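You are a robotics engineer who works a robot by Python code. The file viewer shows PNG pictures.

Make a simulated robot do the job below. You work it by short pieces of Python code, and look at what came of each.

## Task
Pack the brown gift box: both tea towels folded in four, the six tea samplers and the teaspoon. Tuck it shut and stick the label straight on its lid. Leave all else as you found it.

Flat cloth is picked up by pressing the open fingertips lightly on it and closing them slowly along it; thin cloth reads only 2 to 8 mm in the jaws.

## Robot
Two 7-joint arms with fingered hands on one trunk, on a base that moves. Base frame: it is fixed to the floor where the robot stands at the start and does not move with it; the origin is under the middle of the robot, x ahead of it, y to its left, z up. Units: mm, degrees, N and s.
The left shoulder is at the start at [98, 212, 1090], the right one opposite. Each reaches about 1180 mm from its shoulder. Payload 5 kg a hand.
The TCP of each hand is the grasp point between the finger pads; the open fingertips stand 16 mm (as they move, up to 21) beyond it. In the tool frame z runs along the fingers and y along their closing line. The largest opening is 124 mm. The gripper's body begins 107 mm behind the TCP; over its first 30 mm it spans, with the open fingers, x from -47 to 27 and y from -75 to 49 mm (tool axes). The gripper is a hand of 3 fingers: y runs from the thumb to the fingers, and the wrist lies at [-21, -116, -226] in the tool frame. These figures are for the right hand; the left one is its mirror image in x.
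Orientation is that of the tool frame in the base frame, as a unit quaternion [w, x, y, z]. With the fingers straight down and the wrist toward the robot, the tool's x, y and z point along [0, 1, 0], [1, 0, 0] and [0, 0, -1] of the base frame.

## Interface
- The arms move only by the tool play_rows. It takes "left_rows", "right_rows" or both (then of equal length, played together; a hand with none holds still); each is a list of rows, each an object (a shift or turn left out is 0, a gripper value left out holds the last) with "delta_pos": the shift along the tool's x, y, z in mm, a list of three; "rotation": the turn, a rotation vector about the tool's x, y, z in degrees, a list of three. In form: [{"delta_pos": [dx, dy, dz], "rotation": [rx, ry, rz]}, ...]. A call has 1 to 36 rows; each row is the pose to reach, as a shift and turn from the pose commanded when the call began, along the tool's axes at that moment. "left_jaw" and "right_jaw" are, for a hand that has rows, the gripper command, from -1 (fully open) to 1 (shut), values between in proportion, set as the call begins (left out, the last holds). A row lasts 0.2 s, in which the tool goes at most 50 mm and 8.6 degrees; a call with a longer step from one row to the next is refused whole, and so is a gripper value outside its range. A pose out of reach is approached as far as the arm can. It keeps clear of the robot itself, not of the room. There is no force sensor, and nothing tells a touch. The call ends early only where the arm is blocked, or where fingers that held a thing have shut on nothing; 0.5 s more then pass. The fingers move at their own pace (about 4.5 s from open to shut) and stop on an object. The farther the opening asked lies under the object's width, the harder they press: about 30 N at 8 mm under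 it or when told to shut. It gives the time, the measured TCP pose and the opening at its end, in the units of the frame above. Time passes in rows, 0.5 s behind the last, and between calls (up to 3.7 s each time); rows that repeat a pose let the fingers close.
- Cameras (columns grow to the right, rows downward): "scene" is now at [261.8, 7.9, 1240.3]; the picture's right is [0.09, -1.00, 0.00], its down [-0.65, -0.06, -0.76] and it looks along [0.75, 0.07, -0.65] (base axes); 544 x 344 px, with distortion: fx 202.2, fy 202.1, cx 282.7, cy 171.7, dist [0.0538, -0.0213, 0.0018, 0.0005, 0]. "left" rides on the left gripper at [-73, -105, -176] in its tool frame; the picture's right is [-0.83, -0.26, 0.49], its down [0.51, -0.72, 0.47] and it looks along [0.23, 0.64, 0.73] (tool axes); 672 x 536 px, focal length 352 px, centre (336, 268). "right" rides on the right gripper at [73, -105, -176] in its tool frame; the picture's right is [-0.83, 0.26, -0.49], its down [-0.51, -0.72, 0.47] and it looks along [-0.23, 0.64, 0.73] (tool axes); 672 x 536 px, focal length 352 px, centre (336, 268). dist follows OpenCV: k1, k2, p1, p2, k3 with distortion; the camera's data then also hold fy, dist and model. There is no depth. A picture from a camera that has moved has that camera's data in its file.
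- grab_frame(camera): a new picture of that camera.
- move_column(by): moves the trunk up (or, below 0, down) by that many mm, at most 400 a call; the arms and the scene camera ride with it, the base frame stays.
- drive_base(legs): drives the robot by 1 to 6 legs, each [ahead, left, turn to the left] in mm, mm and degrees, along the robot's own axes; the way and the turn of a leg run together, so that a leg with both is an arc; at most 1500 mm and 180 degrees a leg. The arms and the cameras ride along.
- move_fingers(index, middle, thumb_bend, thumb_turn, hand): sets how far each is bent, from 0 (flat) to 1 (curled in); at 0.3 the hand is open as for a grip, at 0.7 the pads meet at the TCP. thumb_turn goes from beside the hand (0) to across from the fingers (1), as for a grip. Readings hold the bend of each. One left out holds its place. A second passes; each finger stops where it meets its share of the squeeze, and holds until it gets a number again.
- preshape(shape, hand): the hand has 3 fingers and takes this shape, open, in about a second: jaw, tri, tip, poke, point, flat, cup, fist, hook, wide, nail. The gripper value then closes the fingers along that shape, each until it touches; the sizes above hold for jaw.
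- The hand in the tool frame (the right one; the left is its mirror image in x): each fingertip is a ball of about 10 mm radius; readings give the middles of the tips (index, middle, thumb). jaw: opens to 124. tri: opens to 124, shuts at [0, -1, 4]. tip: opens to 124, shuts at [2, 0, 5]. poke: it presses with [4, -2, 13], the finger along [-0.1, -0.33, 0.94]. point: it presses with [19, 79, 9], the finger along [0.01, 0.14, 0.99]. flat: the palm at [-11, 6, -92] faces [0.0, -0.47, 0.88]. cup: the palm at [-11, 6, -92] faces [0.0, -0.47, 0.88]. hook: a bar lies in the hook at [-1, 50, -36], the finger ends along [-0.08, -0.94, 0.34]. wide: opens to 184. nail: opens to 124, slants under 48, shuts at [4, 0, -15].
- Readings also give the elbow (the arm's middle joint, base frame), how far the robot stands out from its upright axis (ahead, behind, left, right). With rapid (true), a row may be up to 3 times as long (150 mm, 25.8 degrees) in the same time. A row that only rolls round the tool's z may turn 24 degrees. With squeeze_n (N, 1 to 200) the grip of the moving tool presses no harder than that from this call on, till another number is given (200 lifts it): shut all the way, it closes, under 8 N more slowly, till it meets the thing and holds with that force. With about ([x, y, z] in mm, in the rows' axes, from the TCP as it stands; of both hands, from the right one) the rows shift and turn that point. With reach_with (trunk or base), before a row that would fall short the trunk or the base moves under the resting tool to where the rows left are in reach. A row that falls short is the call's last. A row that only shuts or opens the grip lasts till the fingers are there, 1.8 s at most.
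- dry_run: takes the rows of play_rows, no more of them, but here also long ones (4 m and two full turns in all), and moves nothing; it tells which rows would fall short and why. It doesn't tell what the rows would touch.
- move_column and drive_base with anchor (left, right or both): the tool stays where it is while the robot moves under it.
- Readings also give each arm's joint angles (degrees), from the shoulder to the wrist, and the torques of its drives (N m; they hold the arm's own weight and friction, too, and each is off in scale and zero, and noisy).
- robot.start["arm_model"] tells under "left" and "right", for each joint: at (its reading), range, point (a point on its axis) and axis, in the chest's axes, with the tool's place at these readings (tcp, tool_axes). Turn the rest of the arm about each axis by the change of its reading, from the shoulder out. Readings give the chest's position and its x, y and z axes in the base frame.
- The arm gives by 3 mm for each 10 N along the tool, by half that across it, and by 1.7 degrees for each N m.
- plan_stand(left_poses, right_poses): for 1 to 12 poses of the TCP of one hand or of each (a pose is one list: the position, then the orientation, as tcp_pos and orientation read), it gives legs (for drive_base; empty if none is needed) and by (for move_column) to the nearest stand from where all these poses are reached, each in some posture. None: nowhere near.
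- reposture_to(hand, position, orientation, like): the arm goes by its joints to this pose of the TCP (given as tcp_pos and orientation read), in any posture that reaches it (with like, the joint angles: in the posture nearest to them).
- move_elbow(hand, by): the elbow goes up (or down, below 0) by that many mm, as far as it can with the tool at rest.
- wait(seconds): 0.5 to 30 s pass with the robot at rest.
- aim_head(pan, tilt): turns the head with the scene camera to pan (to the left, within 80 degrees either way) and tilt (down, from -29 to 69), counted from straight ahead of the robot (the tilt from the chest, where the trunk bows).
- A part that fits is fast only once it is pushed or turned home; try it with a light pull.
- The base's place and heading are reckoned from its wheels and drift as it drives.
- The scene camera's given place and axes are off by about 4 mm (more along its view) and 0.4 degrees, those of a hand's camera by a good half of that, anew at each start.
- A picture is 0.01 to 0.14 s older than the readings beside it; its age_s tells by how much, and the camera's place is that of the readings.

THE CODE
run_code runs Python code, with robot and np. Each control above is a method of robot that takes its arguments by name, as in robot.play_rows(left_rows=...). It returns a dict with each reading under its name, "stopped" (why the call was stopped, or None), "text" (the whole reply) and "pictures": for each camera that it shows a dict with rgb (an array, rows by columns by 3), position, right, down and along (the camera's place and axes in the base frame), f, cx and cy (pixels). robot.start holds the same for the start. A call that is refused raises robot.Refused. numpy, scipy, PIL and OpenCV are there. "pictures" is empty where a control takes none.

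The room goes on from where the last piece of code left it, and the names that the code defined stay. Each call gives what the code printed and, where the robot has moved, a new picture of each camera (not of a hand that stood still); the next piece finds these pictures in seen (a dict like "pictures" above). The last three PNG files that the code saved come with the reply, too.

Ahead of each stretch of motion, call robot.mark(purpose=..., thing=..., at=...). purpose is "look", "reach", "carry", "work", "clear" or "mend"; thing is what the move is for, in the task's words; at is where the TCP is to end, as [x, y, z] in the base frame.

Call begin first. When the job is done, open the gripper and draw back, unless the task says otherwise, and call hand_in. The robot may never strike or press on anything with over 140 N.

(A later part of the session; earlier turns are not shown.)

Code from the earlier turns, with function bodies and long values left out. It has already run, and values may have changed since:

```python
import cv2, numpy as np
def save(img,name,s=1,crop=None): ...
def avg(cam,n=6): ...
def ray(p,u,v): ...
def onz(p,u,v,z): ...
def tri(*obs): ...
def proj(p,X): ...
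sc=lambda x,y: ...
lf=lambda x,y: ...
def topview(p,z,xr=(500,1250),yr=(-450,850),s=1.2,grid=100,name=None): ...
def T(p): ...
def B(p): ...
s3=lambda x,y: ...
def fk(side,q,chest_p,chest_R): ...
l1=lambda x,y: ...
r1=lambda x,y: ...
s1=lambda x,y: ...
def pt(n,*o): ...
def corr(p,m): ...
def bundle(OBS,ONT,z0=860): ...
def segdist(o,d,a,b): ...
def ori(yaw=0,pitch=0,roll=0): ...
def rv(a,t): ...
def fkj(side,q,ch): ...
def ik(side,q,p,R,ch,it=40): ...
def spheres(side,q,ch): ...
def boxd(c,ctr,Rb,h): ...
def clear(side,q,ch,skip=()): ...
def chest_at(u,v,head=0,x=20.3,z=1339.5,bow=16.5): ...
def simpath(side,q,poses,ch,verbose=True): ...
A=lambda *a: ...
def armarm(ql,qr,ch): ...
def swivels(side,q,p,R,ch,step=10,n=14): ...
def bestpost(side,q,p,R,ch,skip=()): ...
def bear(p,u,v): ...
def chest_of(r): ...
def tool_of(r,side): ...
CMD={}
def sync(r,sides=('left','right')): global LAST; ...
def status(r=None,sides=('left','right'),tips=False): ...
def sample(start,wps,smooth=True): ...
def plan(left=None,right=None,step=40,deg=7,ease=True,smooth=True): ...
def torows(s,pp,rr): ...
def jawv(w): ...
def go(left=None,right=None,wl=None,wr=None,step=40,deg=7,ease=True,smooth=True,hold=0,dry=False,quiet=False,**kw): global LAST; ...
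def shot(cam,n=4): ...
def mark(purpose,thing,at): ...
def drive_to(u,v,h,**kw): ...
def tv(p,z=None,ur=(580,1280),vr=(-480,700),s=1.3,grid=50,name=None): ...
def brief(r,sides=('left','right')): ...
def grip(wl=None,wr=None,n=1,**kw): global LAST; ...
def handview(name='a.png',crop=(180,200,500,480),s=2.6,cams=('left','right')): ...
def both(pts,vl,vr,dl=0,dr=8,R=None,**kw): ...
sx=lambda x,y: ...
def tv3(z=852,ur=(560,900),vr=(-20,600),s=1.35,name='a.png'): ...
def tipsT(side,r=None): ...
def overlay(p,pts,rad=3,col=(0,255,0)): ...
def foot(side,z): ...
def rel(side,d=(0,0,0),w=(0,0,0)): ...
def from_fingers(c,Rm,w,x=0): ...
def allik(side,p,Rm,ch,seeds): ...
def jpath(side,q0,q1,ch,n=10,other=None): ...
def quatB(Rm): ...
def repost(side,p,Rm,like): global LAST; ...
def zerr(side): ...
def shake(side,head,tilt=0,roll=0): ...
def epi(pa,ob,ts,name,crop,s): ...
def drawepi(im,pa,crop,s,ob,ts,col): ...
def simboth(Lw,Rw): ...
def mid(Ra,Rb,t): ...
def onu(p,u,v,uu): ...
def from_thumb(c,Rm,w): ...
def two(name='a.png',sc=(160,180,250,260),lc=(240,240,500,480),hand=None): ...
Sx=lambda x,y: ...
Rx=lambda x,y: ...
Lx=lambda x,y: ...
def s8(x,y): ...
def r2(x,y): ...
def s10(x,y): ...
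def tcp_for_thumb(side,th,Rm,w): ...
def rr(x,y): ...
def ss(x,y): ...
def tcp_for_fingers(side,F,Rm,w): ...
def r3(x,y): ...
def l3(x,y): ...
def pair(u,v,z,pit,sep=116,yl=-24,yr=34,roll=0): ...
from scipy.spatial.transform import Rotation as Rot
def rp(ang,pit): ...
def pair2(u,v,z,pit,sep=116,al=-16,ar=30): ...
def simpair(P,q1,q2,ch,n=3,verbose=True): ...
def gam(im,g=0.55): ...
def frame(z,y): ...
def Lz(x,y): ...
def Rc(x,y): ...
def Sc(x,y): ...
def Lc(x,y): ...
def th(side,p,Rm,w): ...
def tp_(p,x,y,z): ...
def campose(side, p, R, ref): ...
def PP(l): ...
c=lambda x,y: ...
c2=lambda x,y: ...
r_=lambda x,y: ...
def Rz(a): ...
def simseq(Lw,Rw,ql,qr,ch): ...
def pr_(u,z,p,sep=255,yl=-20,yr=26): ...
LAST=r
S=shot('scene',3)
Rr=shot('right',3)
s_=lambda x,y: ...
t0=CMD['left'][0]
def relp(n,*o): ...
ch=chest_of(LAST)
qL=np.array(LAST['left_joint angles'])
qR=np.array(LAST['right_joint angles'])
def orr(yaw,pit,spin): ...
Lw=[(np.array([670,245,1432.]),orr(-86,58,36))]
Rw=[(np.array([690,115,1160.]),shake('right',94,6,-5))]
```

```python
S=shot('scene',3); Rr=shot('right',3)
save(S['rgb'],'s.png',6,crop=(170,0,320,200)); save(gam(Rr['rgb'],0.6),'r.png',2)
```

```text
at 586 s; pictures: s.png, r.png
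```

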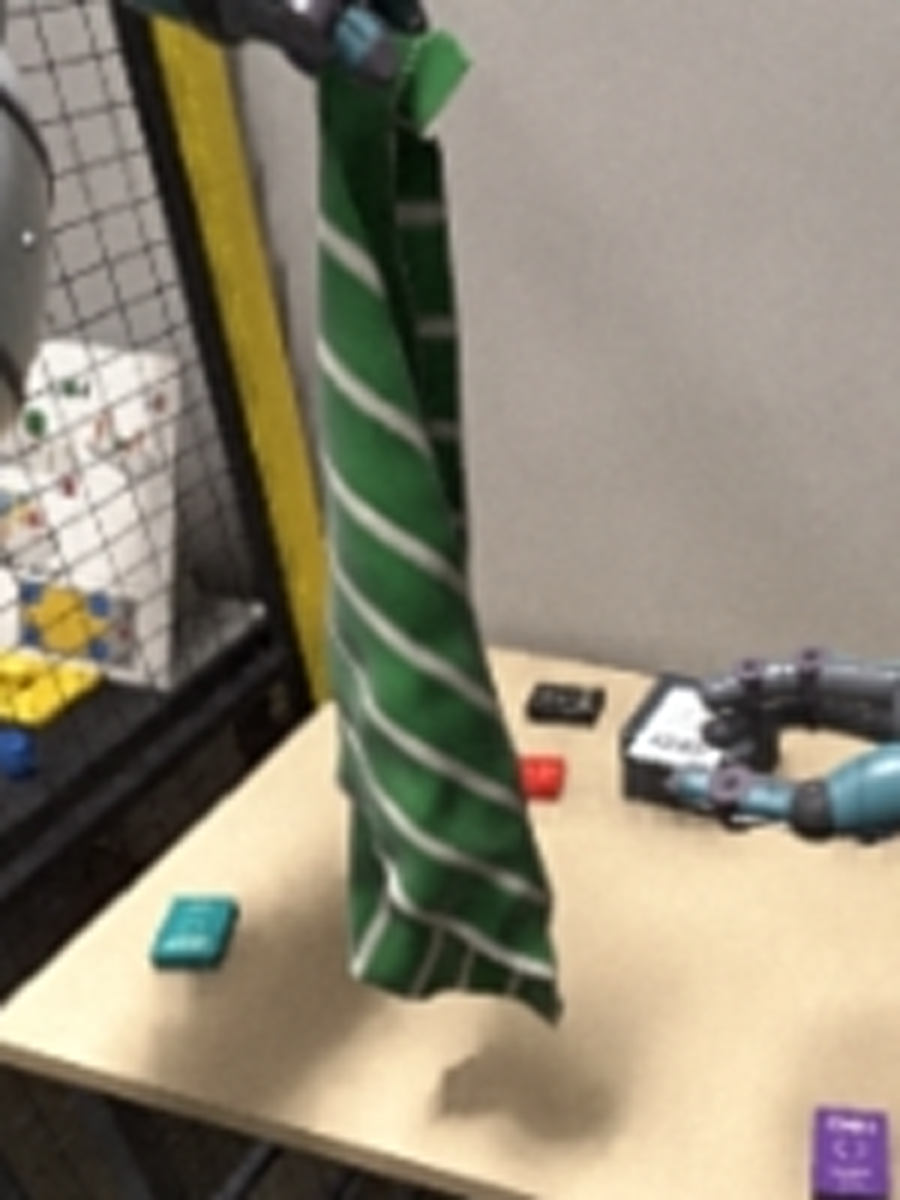

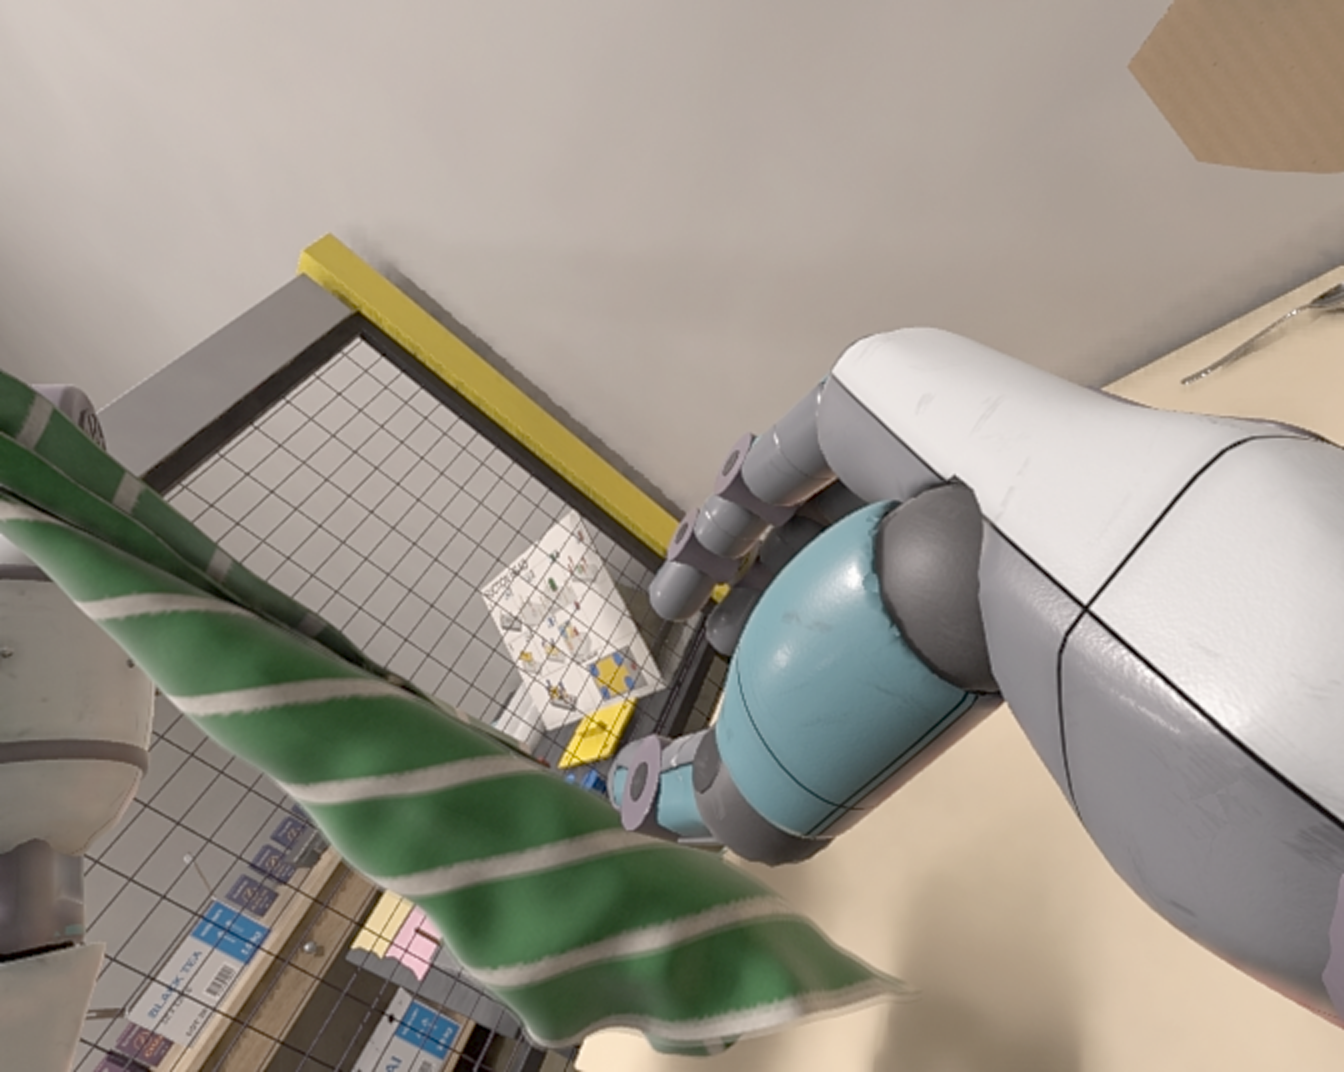

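```python
ch=chest_of(LAST); qL=np.array(LAST['left_joint angles']); qR=np.array(LAST['right_joint angles'])
for pos,hd in [((670,280,1500),135),((670,280,1500),150),((640,260,1490),140)]:
    d=np.array([np.cos(np.radians(hd)),np.sin(np.radians(hd)),0])
    g=np.array(pos)+[0,-8,-268]
    Lw=[(np.array([pos[0],pos[1]-10,pos[2]-25.]),orr(-86,58,15)),(np.array(pos,float),ori(-86,58)),(np.array(pos,float),ori(-86,58))]
    Rw=[(np.array([735,140,1210.]),shake('right',112,6,-3)),(g-105*d,shake('right',hd,6,0)),(g,shake('right',hd-12,6,0))]
    print(pos,hd); simseq(Lw,Rw,qL,qR,ch)
```

```text
(670, 280, 1500) 135
[ 670.  270. 1475.] e 0 [ 85  32 -13  69 137 -98 -57] ('fence', (150, 'fore')) | [ 735.  140. 1210.] e 0 [ 96  41 -91  98  14   9 150] ('sign', (59, 'wrist')) (359, 'thumb', 'knuckle')
[ 670.  280. 1500.] e 0 [ 85  36 -15  73 136 -89 -44] ('fence', (133, 'fore')) | [ 744.  198. 1232.] e 0 [ 107   26 -104   75   13   41  162] ('sign', (74, 'fore')) (327, 'thumb', 'knuckle')
[ 670.  280. 1500.] e 0 [ 85  36 -15  73 136 -89 -44] ('fence', (133, 'fore')) | [ 670  272 1232] e 0 [103  27 -97  94  16  10 155] ('sign', (110, 'fore')) (266, 'thumb', 'knuckle')
(670, 280, 1500) 150
[ 670.  270. 1475.] e 0 [ 85  32 -13  69 137 -98 -57] ('fence', (150, 'fore')) | [ 735.  140. 1210.] e 0 [ 96  41 -91  98  14   9 150] ('sign', (59, 'wrist')) (359, 'thumb', 'knuckle')
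[ 670.  280. 1500.] e 0 [ 85  36 -15  73 136 -89 -44] ('fence', (133, 'fore')) | [ 761.  220. 1232.] e 0 [ 106   13 -106   50   10   67  165] ('sign', (74, 'fore')) (315, 'thumb', 'knuckle')
[ 670.  280. 1500.] e 0 [ 85  36 -15  73 136 -89 -44] ('fence', (133, 'fore')) | [ 670  272 1232] e 0 [ 107   22 -103   81   13   33  161] ('sign', (91, 'fore')) (260, 'thumb', 'knuckle')
(640, 260, 1490) 140
[ 640.  250. 1465.] e 0 [ 80  33 -12  78 138 -94 -55] ('fence', (161, 'fore')) | [ 735.  140. 1210.] e 0 [ 96  41 -91  98  14   9 150] ('sign', (59, 'wrist')) (348, 'thumb', 'knuckle')
[ 640.  260. 1490.] e 0 [ 80  38 -13  81 137 -85 -42] ('fence', (142, 'fore')) | [ 720.  185. 1222.] e 0 [ 107   27 -105   75   11   46  161] ('sign', (63, 'fore')) (323, 'thumb', 'knuckle')
[ 640.  260. 1490.] e 0 [ 80  38 -13  81 137 -85 -42] ('fence', (142, 'fore')) | [ 640  252 1222] e 0 [103  29 -99  96  15  15 155] ('sign', (103, 'fore')) (264, 'thumb', 'knuckle')
at 586 s; pictures: none, as the robot has not moved
```

```python
pos=(665,280,1505); hd=140; d=np.array([np.cos(np.radians(hd)),np.sin(np.radians(hd)),0]); g=np.array(pos)+[0,-8,-262]
Lw=[(np.array([668,265,1478.]),orr(-86,58,15)),(np.array(pos,float),ori(-86,58))]
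Rw=[(np.array([725,145,1218.]),shake('right',114,6,-3)),(g-110*d,shake('right',hd,6,0))]
simseq(Lw,Rw,qL,qR,ch)
go(left=Lw,right=Rw,step=18,deg=4)
```

```text
[ 668.  265. 1478.] e 0 [ 85  32 -13  70 137 -97 -57] ('fence', (153, 'fore')) | [ 725.  145. 1218.] e 0 [ 97  41 -92  98  15  10 150] ('sign', (68, 'wrist')) (345, 'thumb', 'knuckle')
[ 665.  280. 1505.] e 0 [ 85  36 -14  73 136 -89 -43] ('fence', (132, 'fore')) | [ 749.  201. 1243.] e 0 [ 108   23 -106   68   12   49  163] ('sign', (87, 'fore')) (322, 'thumb', 'knuckle')
t 592.4 stopped None base [33.2, -71.4, 20.5] chest [  38.3  -76.1 1340.4]
left tcp [ 663.5  280.6 1505.6] err [-1.5  0.6  0.6] [-0.2 -0.3 -0.1] w 0.0 elb [ 351.4  468.4 1224. ] q [ 85.  36. -14.  73. 136. -89. -43.] {'fence': (132, 'fore'), 'sign': (567, 'thumb'), 'wall': (574, 'fore')}
right tcp [ 748.3  201.2 1243.9] err [-0.9 -0.   0.9] [0.  0.  0.1] w 40.5 elb [ 564.5 -360.8 1340.1] q [ 108.   23. -105.   68.   12.   49.  164.] {'sign': (86, 'fore'), 'flaps': (187, 'fore'), 'lid': (189, 'fore')}
at 592 s; pictures: scene, right, left
```

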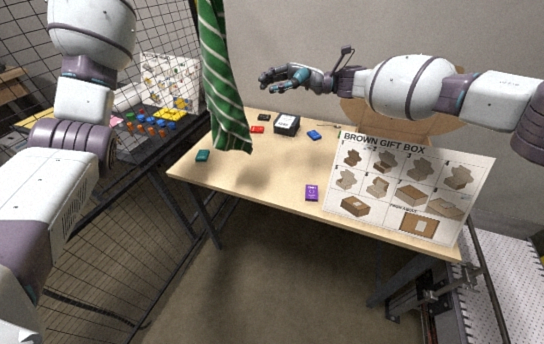

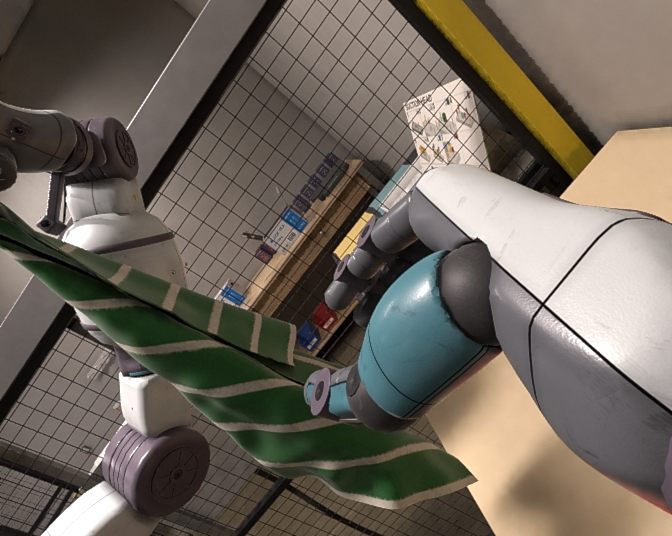

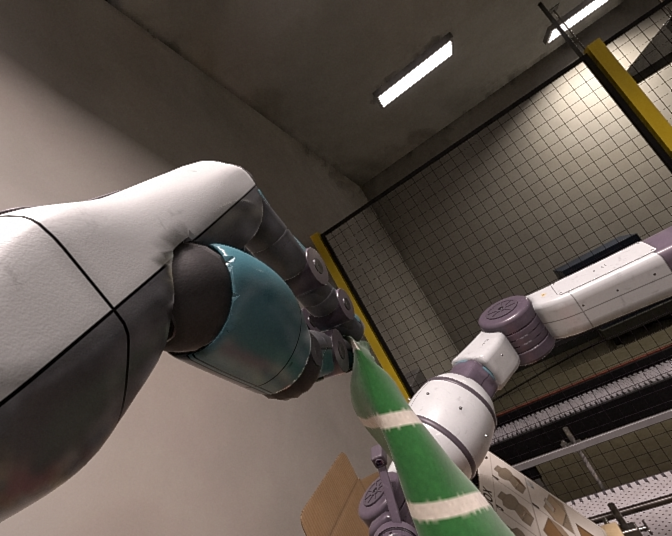

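```python
S=shot('scene',3); Rr=shot('right',3)
save(S['rgb'],'s.png',6,crop=(170,0,320,200)); save(gam(Rr['rgb'],0.6),'r.png',2)
```

```text
at 593 s; pictures: s.png, r.png
```

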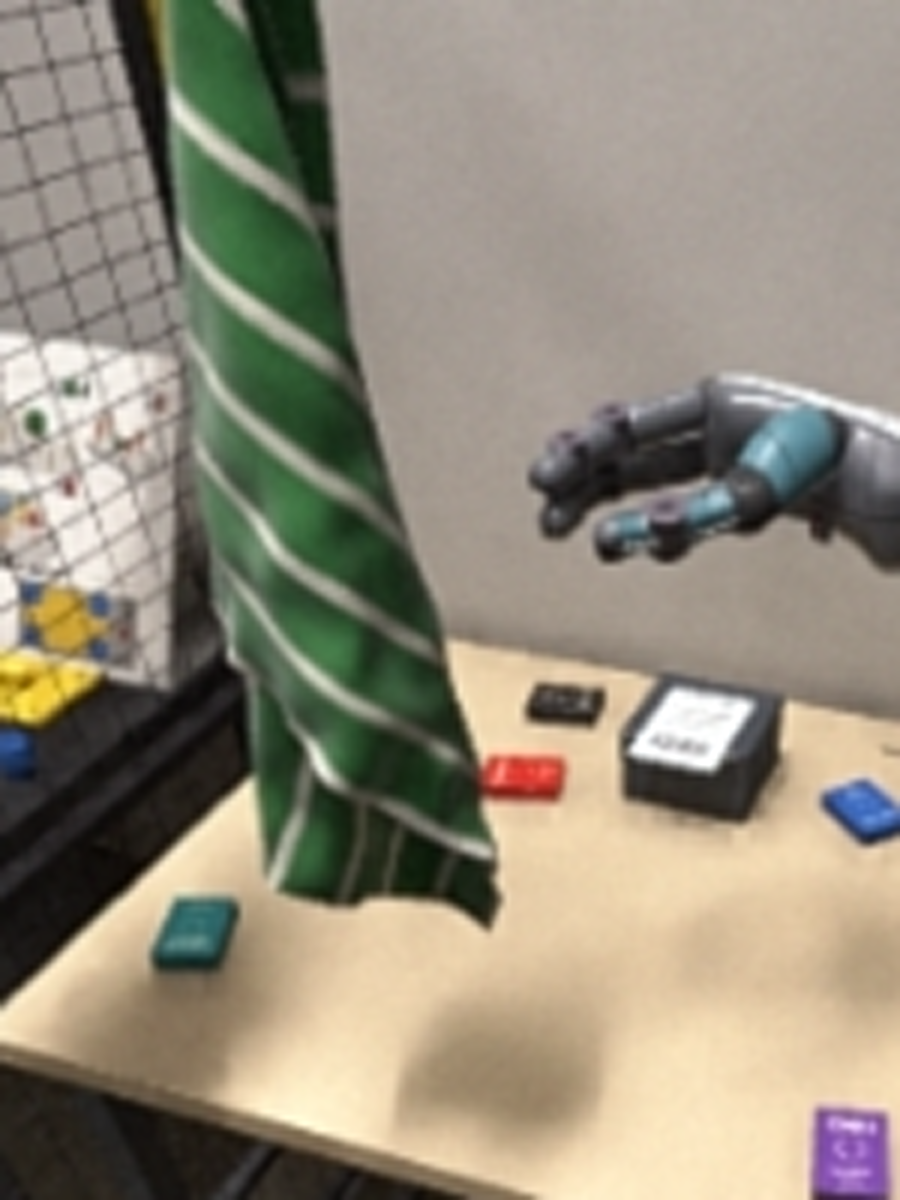

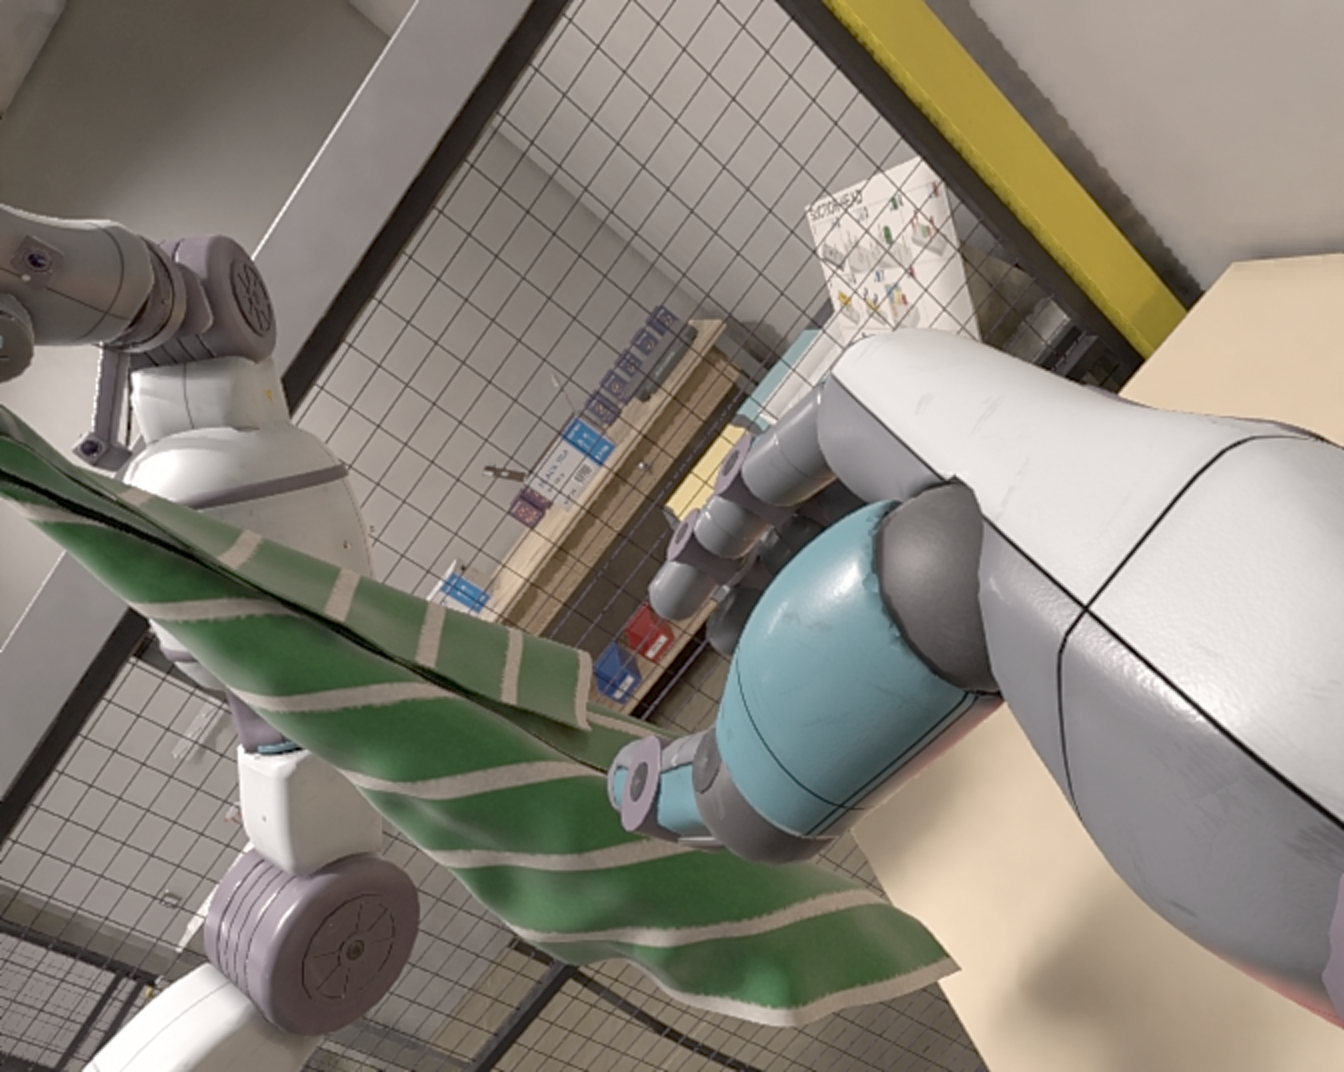

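```python
t1=tool_of(LAST,'left')[0]
Ro=campose('right',np.array([714.2,184.5,1095.2]),shake('right',12,-10,-52),Rr)
def turned(p,t0,t1,ang):
    q=dict(p); M=Rz(ang); q['position']=B(t1+M@(T(np.array(p['position']))-t0))
    for k in ['right','down','along']: q[k]=B(M@T(np.array(p[k])))
    return q
Ro=turned(Ro,np.array([885,306.2,1432.2]),t1,-134)
t0=t1
relp('A',(Ro,293/2,822/2),(Rr,586/2,728/2))
relp('h1',(Ro,283/2,745/2),(Rr,508/2,703/2))
relp('h2',(Ro,270/2,680/2),(Rr,424/2,665/2))
relp('kink',(Ro,332/2,795/2),(Rr,585/2,685/2))
relp('arc',(Ro,360/2,757/2),(Rr,590/2,655/2))
relp('backpleat tip',(S,170+495/6,852/6),(Rr,960/2,968/2))
relp('bp s2',(S,170+443/6,660/6),(Rr,735/2,845/2))
save(gam(Rr['rgb'],0.55),'r.png',8,crop=(190,270,350,420))
```

```text
A [ 676.1  291.3 1217.1] [4.5, 4.5]
   rel [  13.   11. -289.] r 17 head 40
h1 [ 671.3  283.7 1256.4] [3.8, 3.8]
   rel [   8.    3. -249.] r 8 head 22
h2 [ 669.9  277.4 1295.3] [4.5, 4.5]
   rel [   6.   -3. -210.] r 7 head -26
kink [ 680.4  321.6 1217.3] [6.5, 6.5]
   rel [  17.   41. -288.] r 44 head 68
arc [ 686.4  345.8 1219.2] [4.2, 4.2]
   rel [  23.   65. -286.] r 69 head 71
backpleat tip [ 697.6  240.5 1044.9] [15.5, 15.5]
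   rel [  34.  -40. -461.] r 53 head -50
bp s2 [ 688.9  254.7 1168.7] [16.4, 16.4]
   rel [  25.  -26. -337.] r 36 head -45
at 593 s; pictures: r.png
```

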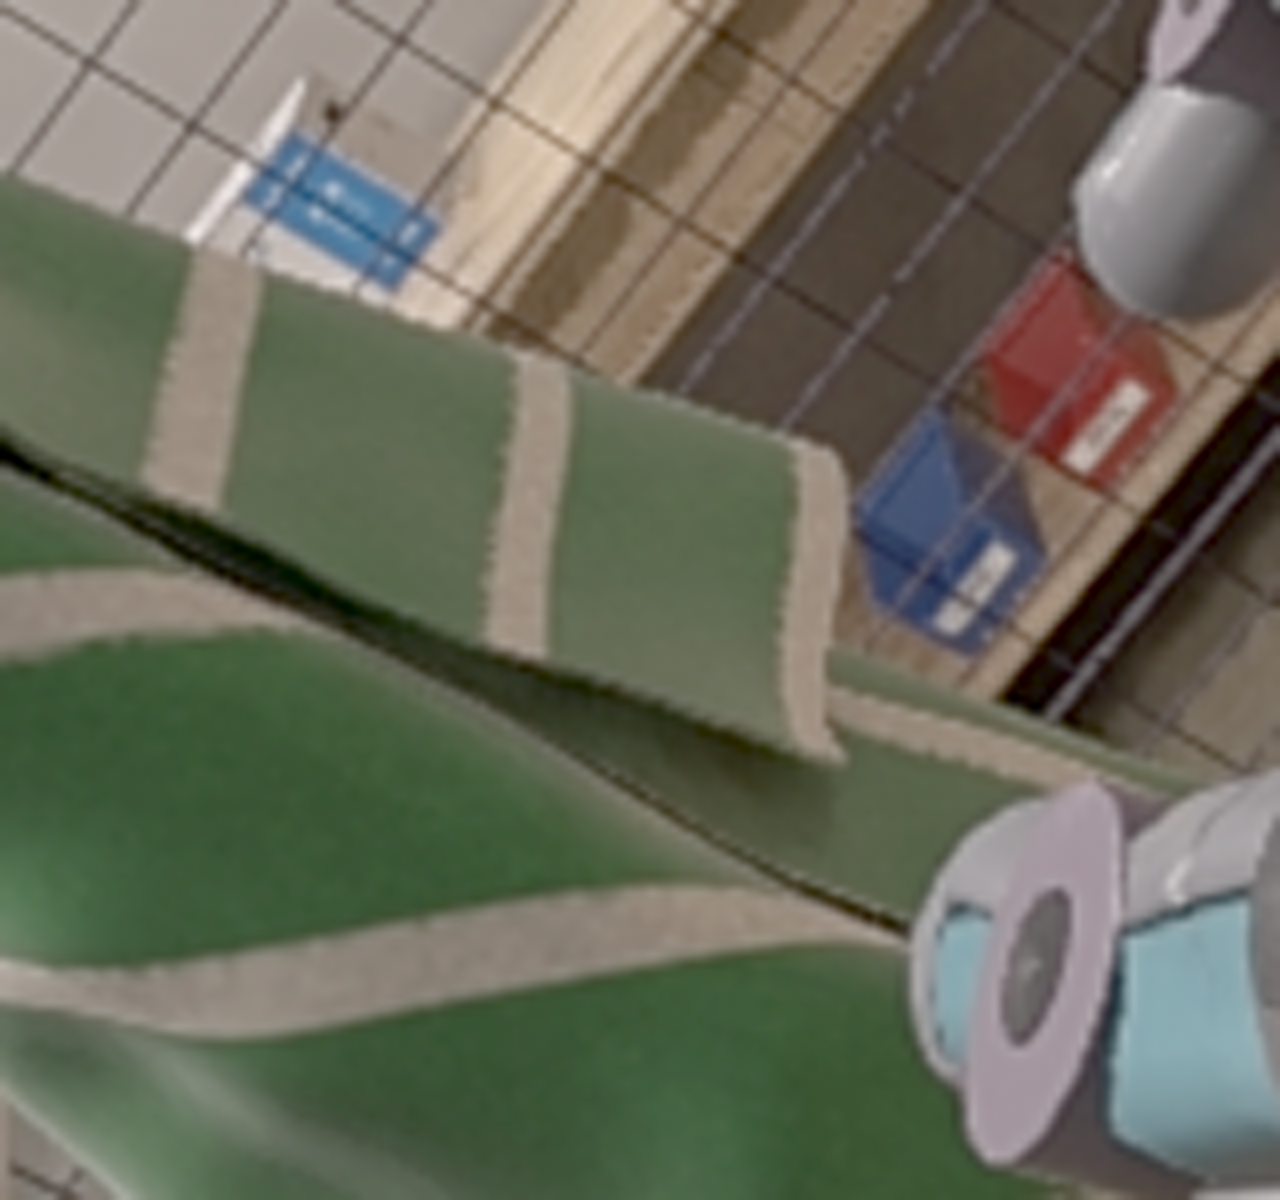

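```python
Rg=shake('right',130,6,0); zg=Rg[:,2]
thumb_goal=np.array([660,296,1236.])
Rprev=Rr
mark('reach','green tea towel, second corner',(668,303,1236))
go(right=[th('right',thumb_goal-48*zg+Rg[:,1]*4,Rg,40.5)],step=14,deg=4)
Rr=shot('right',3); print(tipsT('right'))
save(gam(Rr['rgb'],0.55),'r.png',5,crop=(150,230,400,480))
```

```text
t 595.3 stopped None base [33.2, -71.4, 20.5] chest [  38.   -76.3 1340.9]
right tcp [ 719.2  278.9 1242.1] err [-1.4 -0.2  0.6] [0.1 0.  0.1] w 40.5 elb [ 566.3 -346.9 1338. ] q [ 108.   21. -104.   78.   18.   28.  158.] {'sign': (96, 'fore'), 'flaps': (256, 'fore'), 'bfront': (265, 'fore')}
[[ 738.7  303.3 1250.4]
 [ 739.7  300.7 1226.7]
 [ 692.1  262.  1241.6]]
at 595 s; pictures: scene, right, r.png
```

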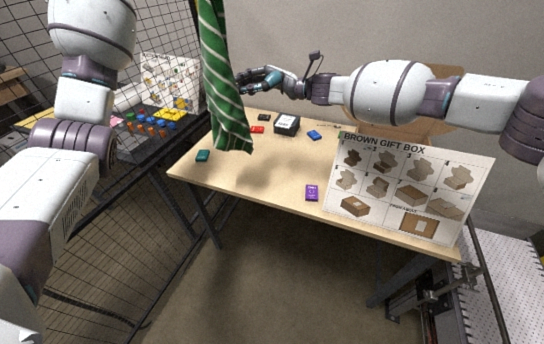

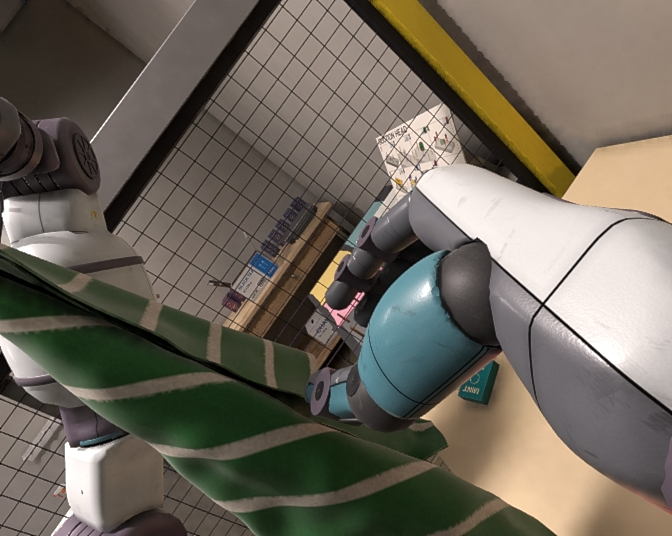

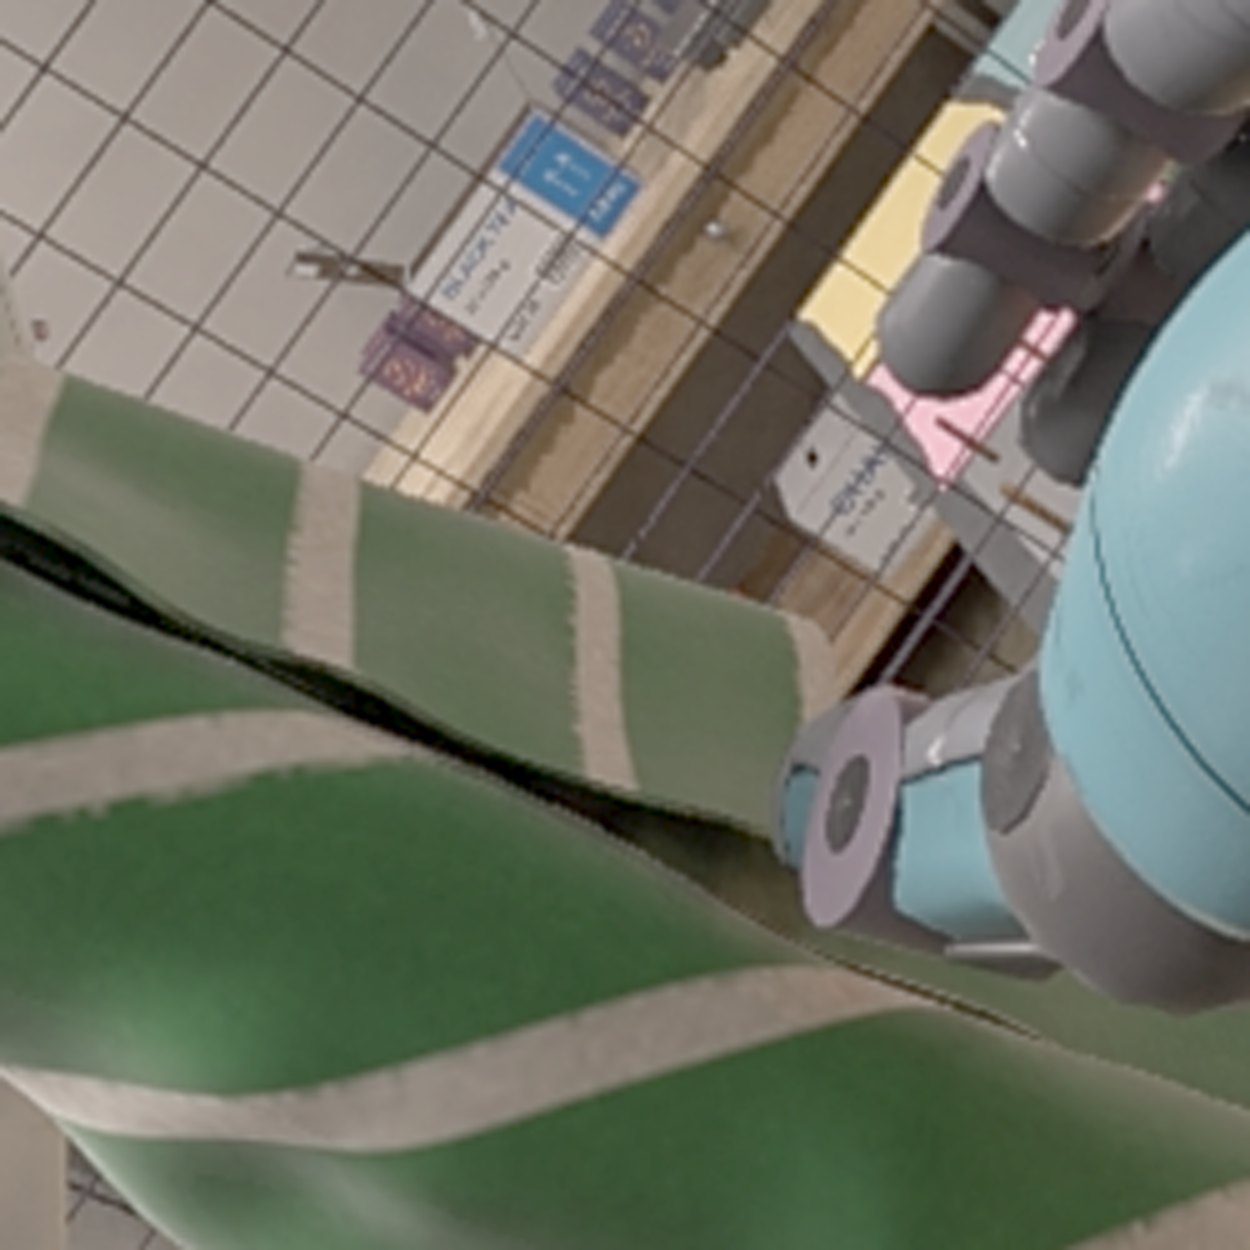

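```python
a_=lambda x,y:(190+x/8,270+y/8); b_=lambda x,y:(150+x/5,230+y/5)
relp('h1',(Rprev,*a_(516,652)),(Rr,*b_(610,787)))
relp('h2',(Rprev,*a_(180,495)),(Rr,*b_(318,657)))
relp('h1 3v',(Rprev,*a_(516,652)),(Rr,*b_(610,787)),(Ro,283/2,745/2))
relp('h2 3v',(Rprev,*a_(180,495)),(Rr,*b_(318,657)),(Ro,270/2,680/2))
relp('s1 top',(Rprev,*a_(543,358)),(Rr,*b_(590,552)))
relp('s0 top',(Rprev,*a_(815,445)),(Rr,*b_(808,620)))
print(T(np.array(Rr['position'])),T(np.array(Rprev['position'])))
```

```text
h1 [ 670.2  288.8 1258.2] [0.3, 0.3]
   rel [   7.    8. -247.] r 11 head 51
h2 [ 667.4  288.2 1297.8] [0.1, 0.1]
   rel [   4.    8. -208.] r 9 head 63
h1 3v [ 671.4  284.2 1257.2] [2.6, 2.3, 4.8]
   rel [   8.    4. -248.] r 9 head 25
h2 3v [ 670.4  277.9 1296.6] [3.2, 3.0, 6.1]
   rel [   7.   -3. -209.] r 7 head -21
s1 top [ 683.   333.4 1265.7] [0.4, 0.4]
   rel [  20.   53. -240.] r 56 head 70
s0 top [ 690.7  335.7 1230.2] [0.7, 0.7]
   rel [  27.   55. -275.] r 61 head 64
[ 746.6   78.7 1335.4] [ 810.     8.4 1336.9]
at 595 s; pictures: none, as the robot has not moved
```

```python
Rg=shake('right',124,6,0)
go(right=[th('right',(676,270,1239),Rg,40.5),th('right',(663,283,1238),Rg,40.5),th('right',(658,299,1237),Rg,40.5)],step=9,deg=3)
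Rr=shot('right',2); print(tipsT('right'))
save(gam(Rr['rgb'],0.55),'r.png',5,crop=(150,230,400,480))
```

```text
t 597.1 stopped None base [33.2, -71.4, 20.5] chest [  38.6  -76.  1340. ]
right tcp [ 686.5  312.5 1237.5] err [-0.  -0.7  0.1] [ 0.1  0.1 -0. ] w 40.5 elb [ 566.7 -349.  1320. ] q [ 106.   21. -100.   87.   24.   14.  150.] {'sign': (107, 'fore'), 'bfront': (278, 'fore'), 'bleft': (278, 'fore')}
[[ 708.5  334.7 1245.8]
 [ 709.1  332.1 1222.1]
 [ 657.7  298.6 1237. ]]
at 597 s; pictures: scene, right, r.png
```

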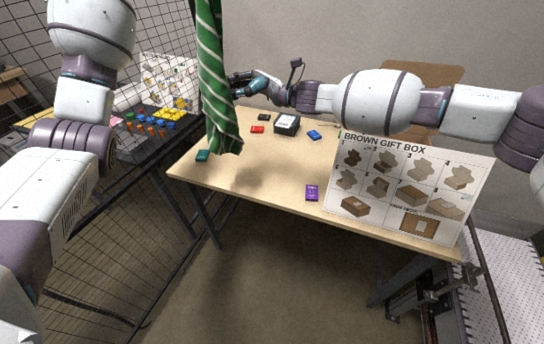

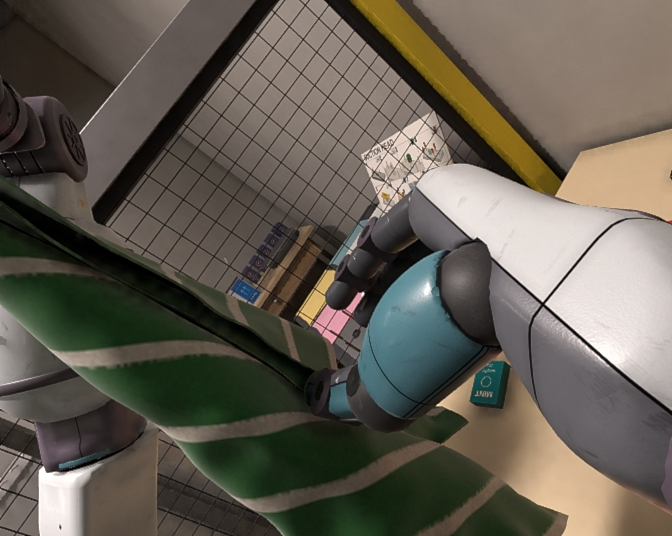

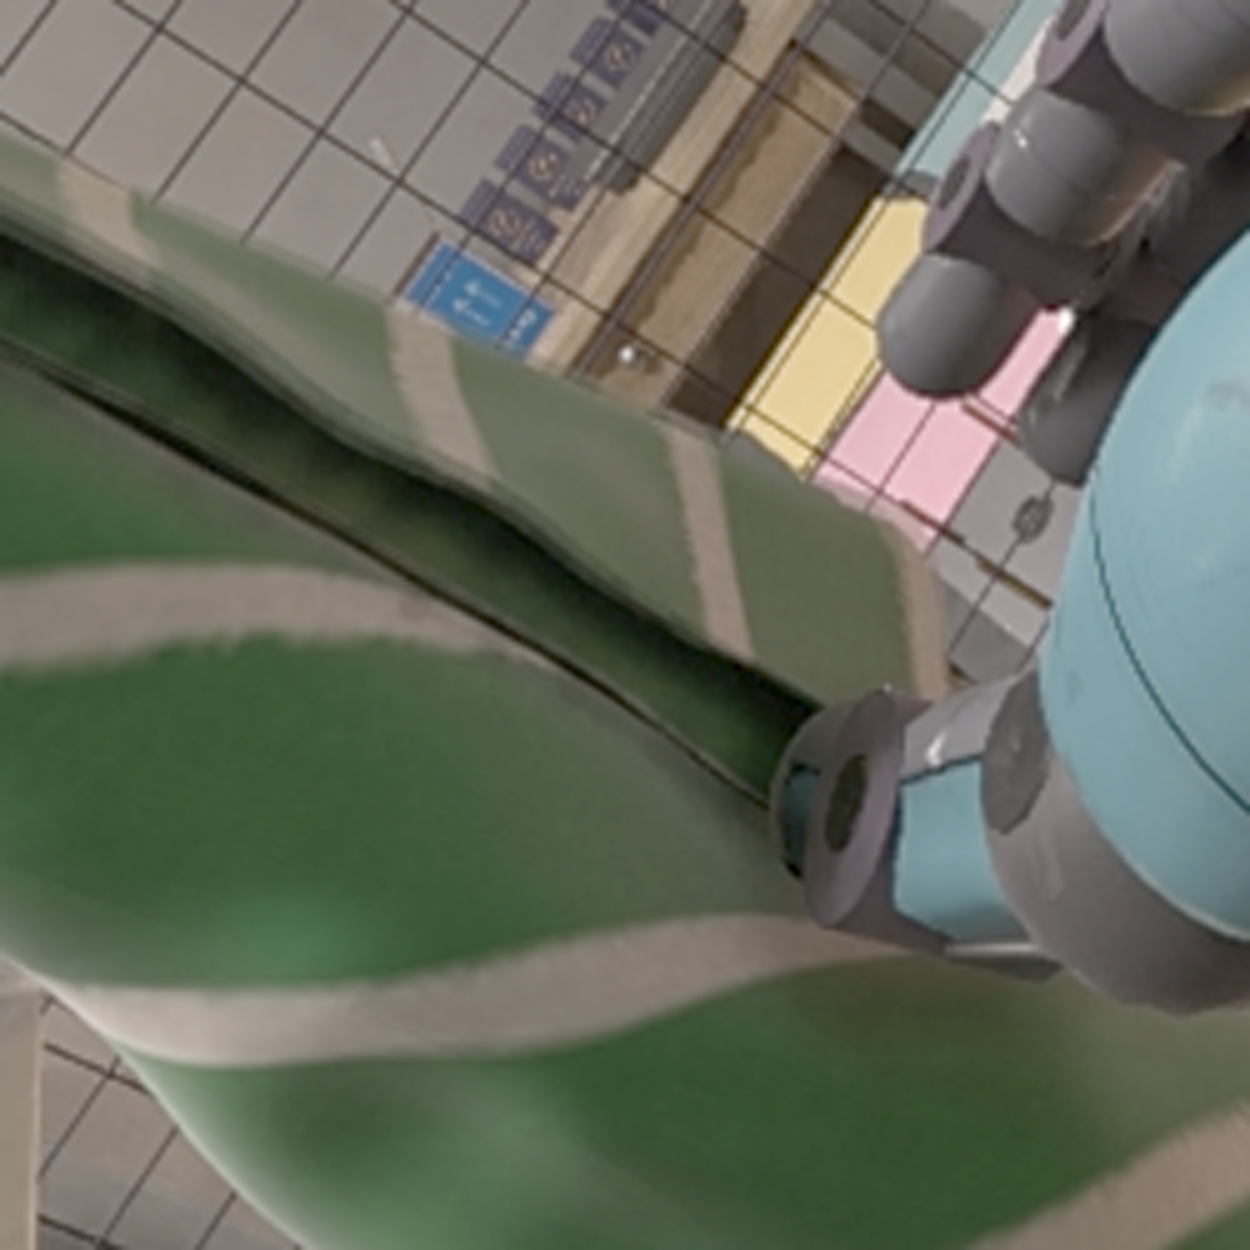

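```python
Rr=shot('right',3)
p_,R_=tool_of(LAST,'right')
for n,(x,y,z) in dict(h1=(730,655,1259),h2=(465,470,1298.5),s1top=(690,428,1266),s0top=(900,530,1231)).items():
    X=np.array(tp_(Rr,*b_(x,y),z)); print(n,X,'tool',np.round(R_.T@(X-p_)))
save(gam(Rr['rgb'],0.55),'r.png',5,crop=(150,230,400,480))
```

```text
h1 [ 664.  302. 1259.] tool [ 22. -25.   2.]
h2 [ 668.  287. 1298.] tool [ 59. -30. -17.]
s1top [ 681.  343. 1266.] tool [31. 13. 25.]
s0top [ 684.  346. 1231.] tool [-4. 17. 30.]
at 599 s; pictures: r.png
```

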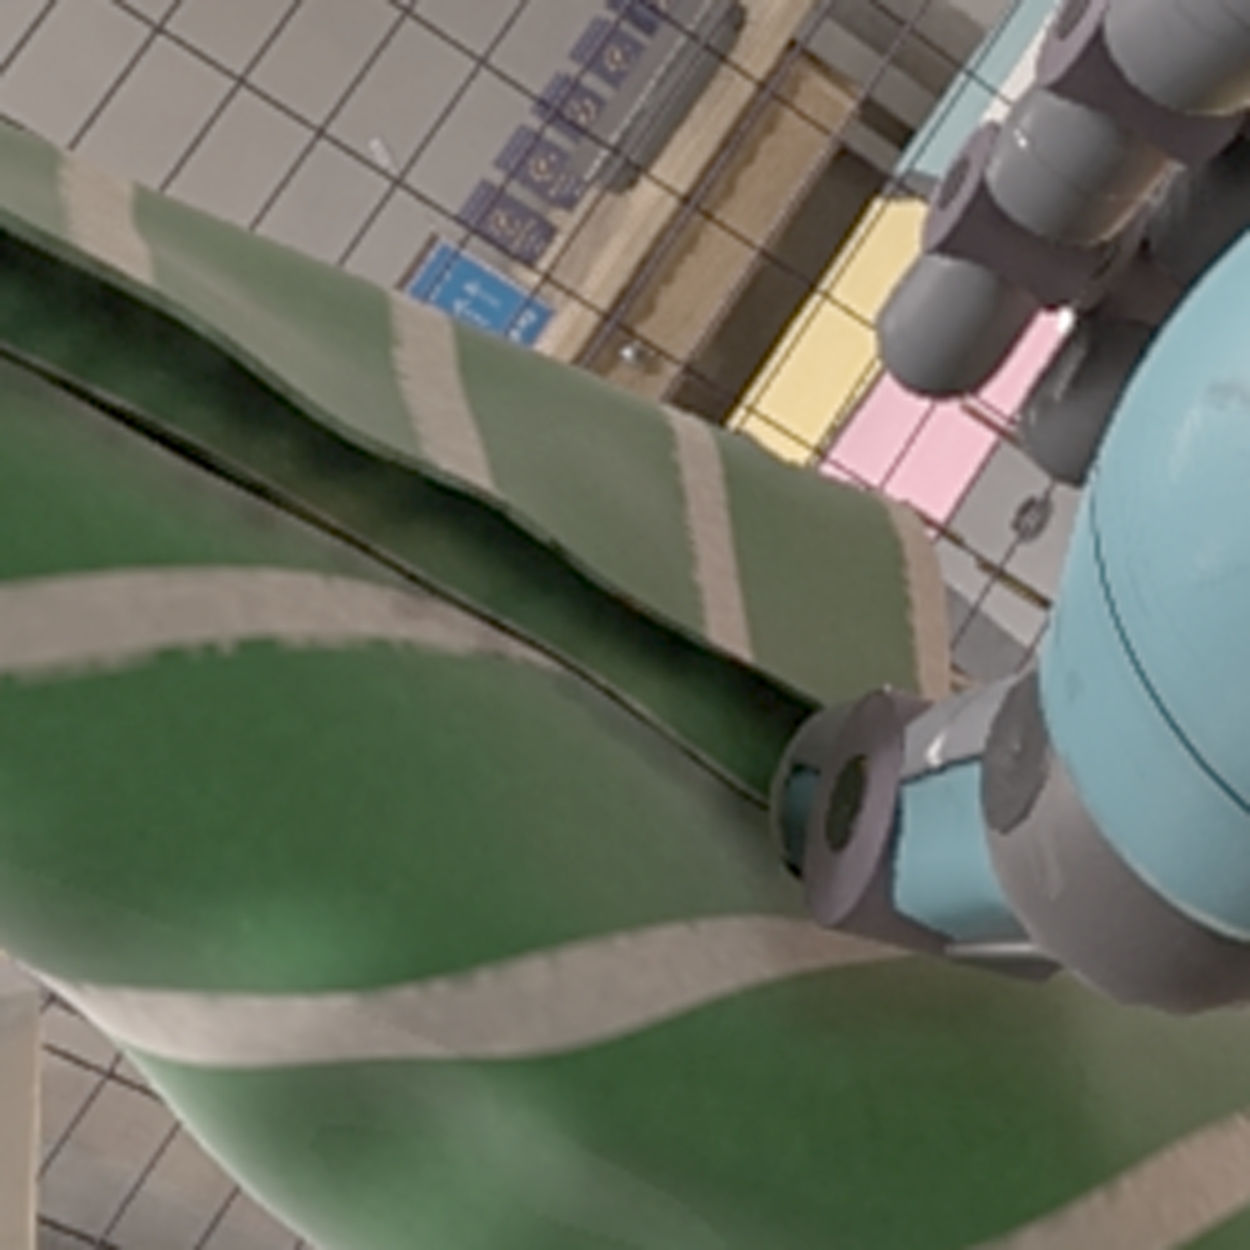

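```python
go(right=[th('right',(653,302,1237),shake('right',112,6,0),40.5),th('right',(657,318,1237),shake('right',100,6,0),40.5)],step=9,deg=3.5)
Rr=shot('right',2); print(tipsT('right'))
save(gam(Rr['rgb'],0.5),'r.png',5,crop=(150,230,400,480))
```

```text
t 600.9 stopped None base [33.2, -71.4, 20.5] chest [  38.6  -76.  1340.1]
right tcp [ 688.9  318.4 1238.5] err [ 0.1 -0.9  1.1] [ 0.   0.2 -0. ] w 40.5 elb [ 541.3 -358.3 1185. ] q [ 86.  22. -77. 101.  14. -26. 145.] {'sign': (134, 'fore'), 'bfront': (290, 'fore'), 'bleft': (290, 'fore')}
[[ 718.   329.7 1246.7]
 [ 717.5  327.  1223. ]
 [ 657.   317.5 1238.1]]
at 601 s; pictures: scene, right, r.png
```

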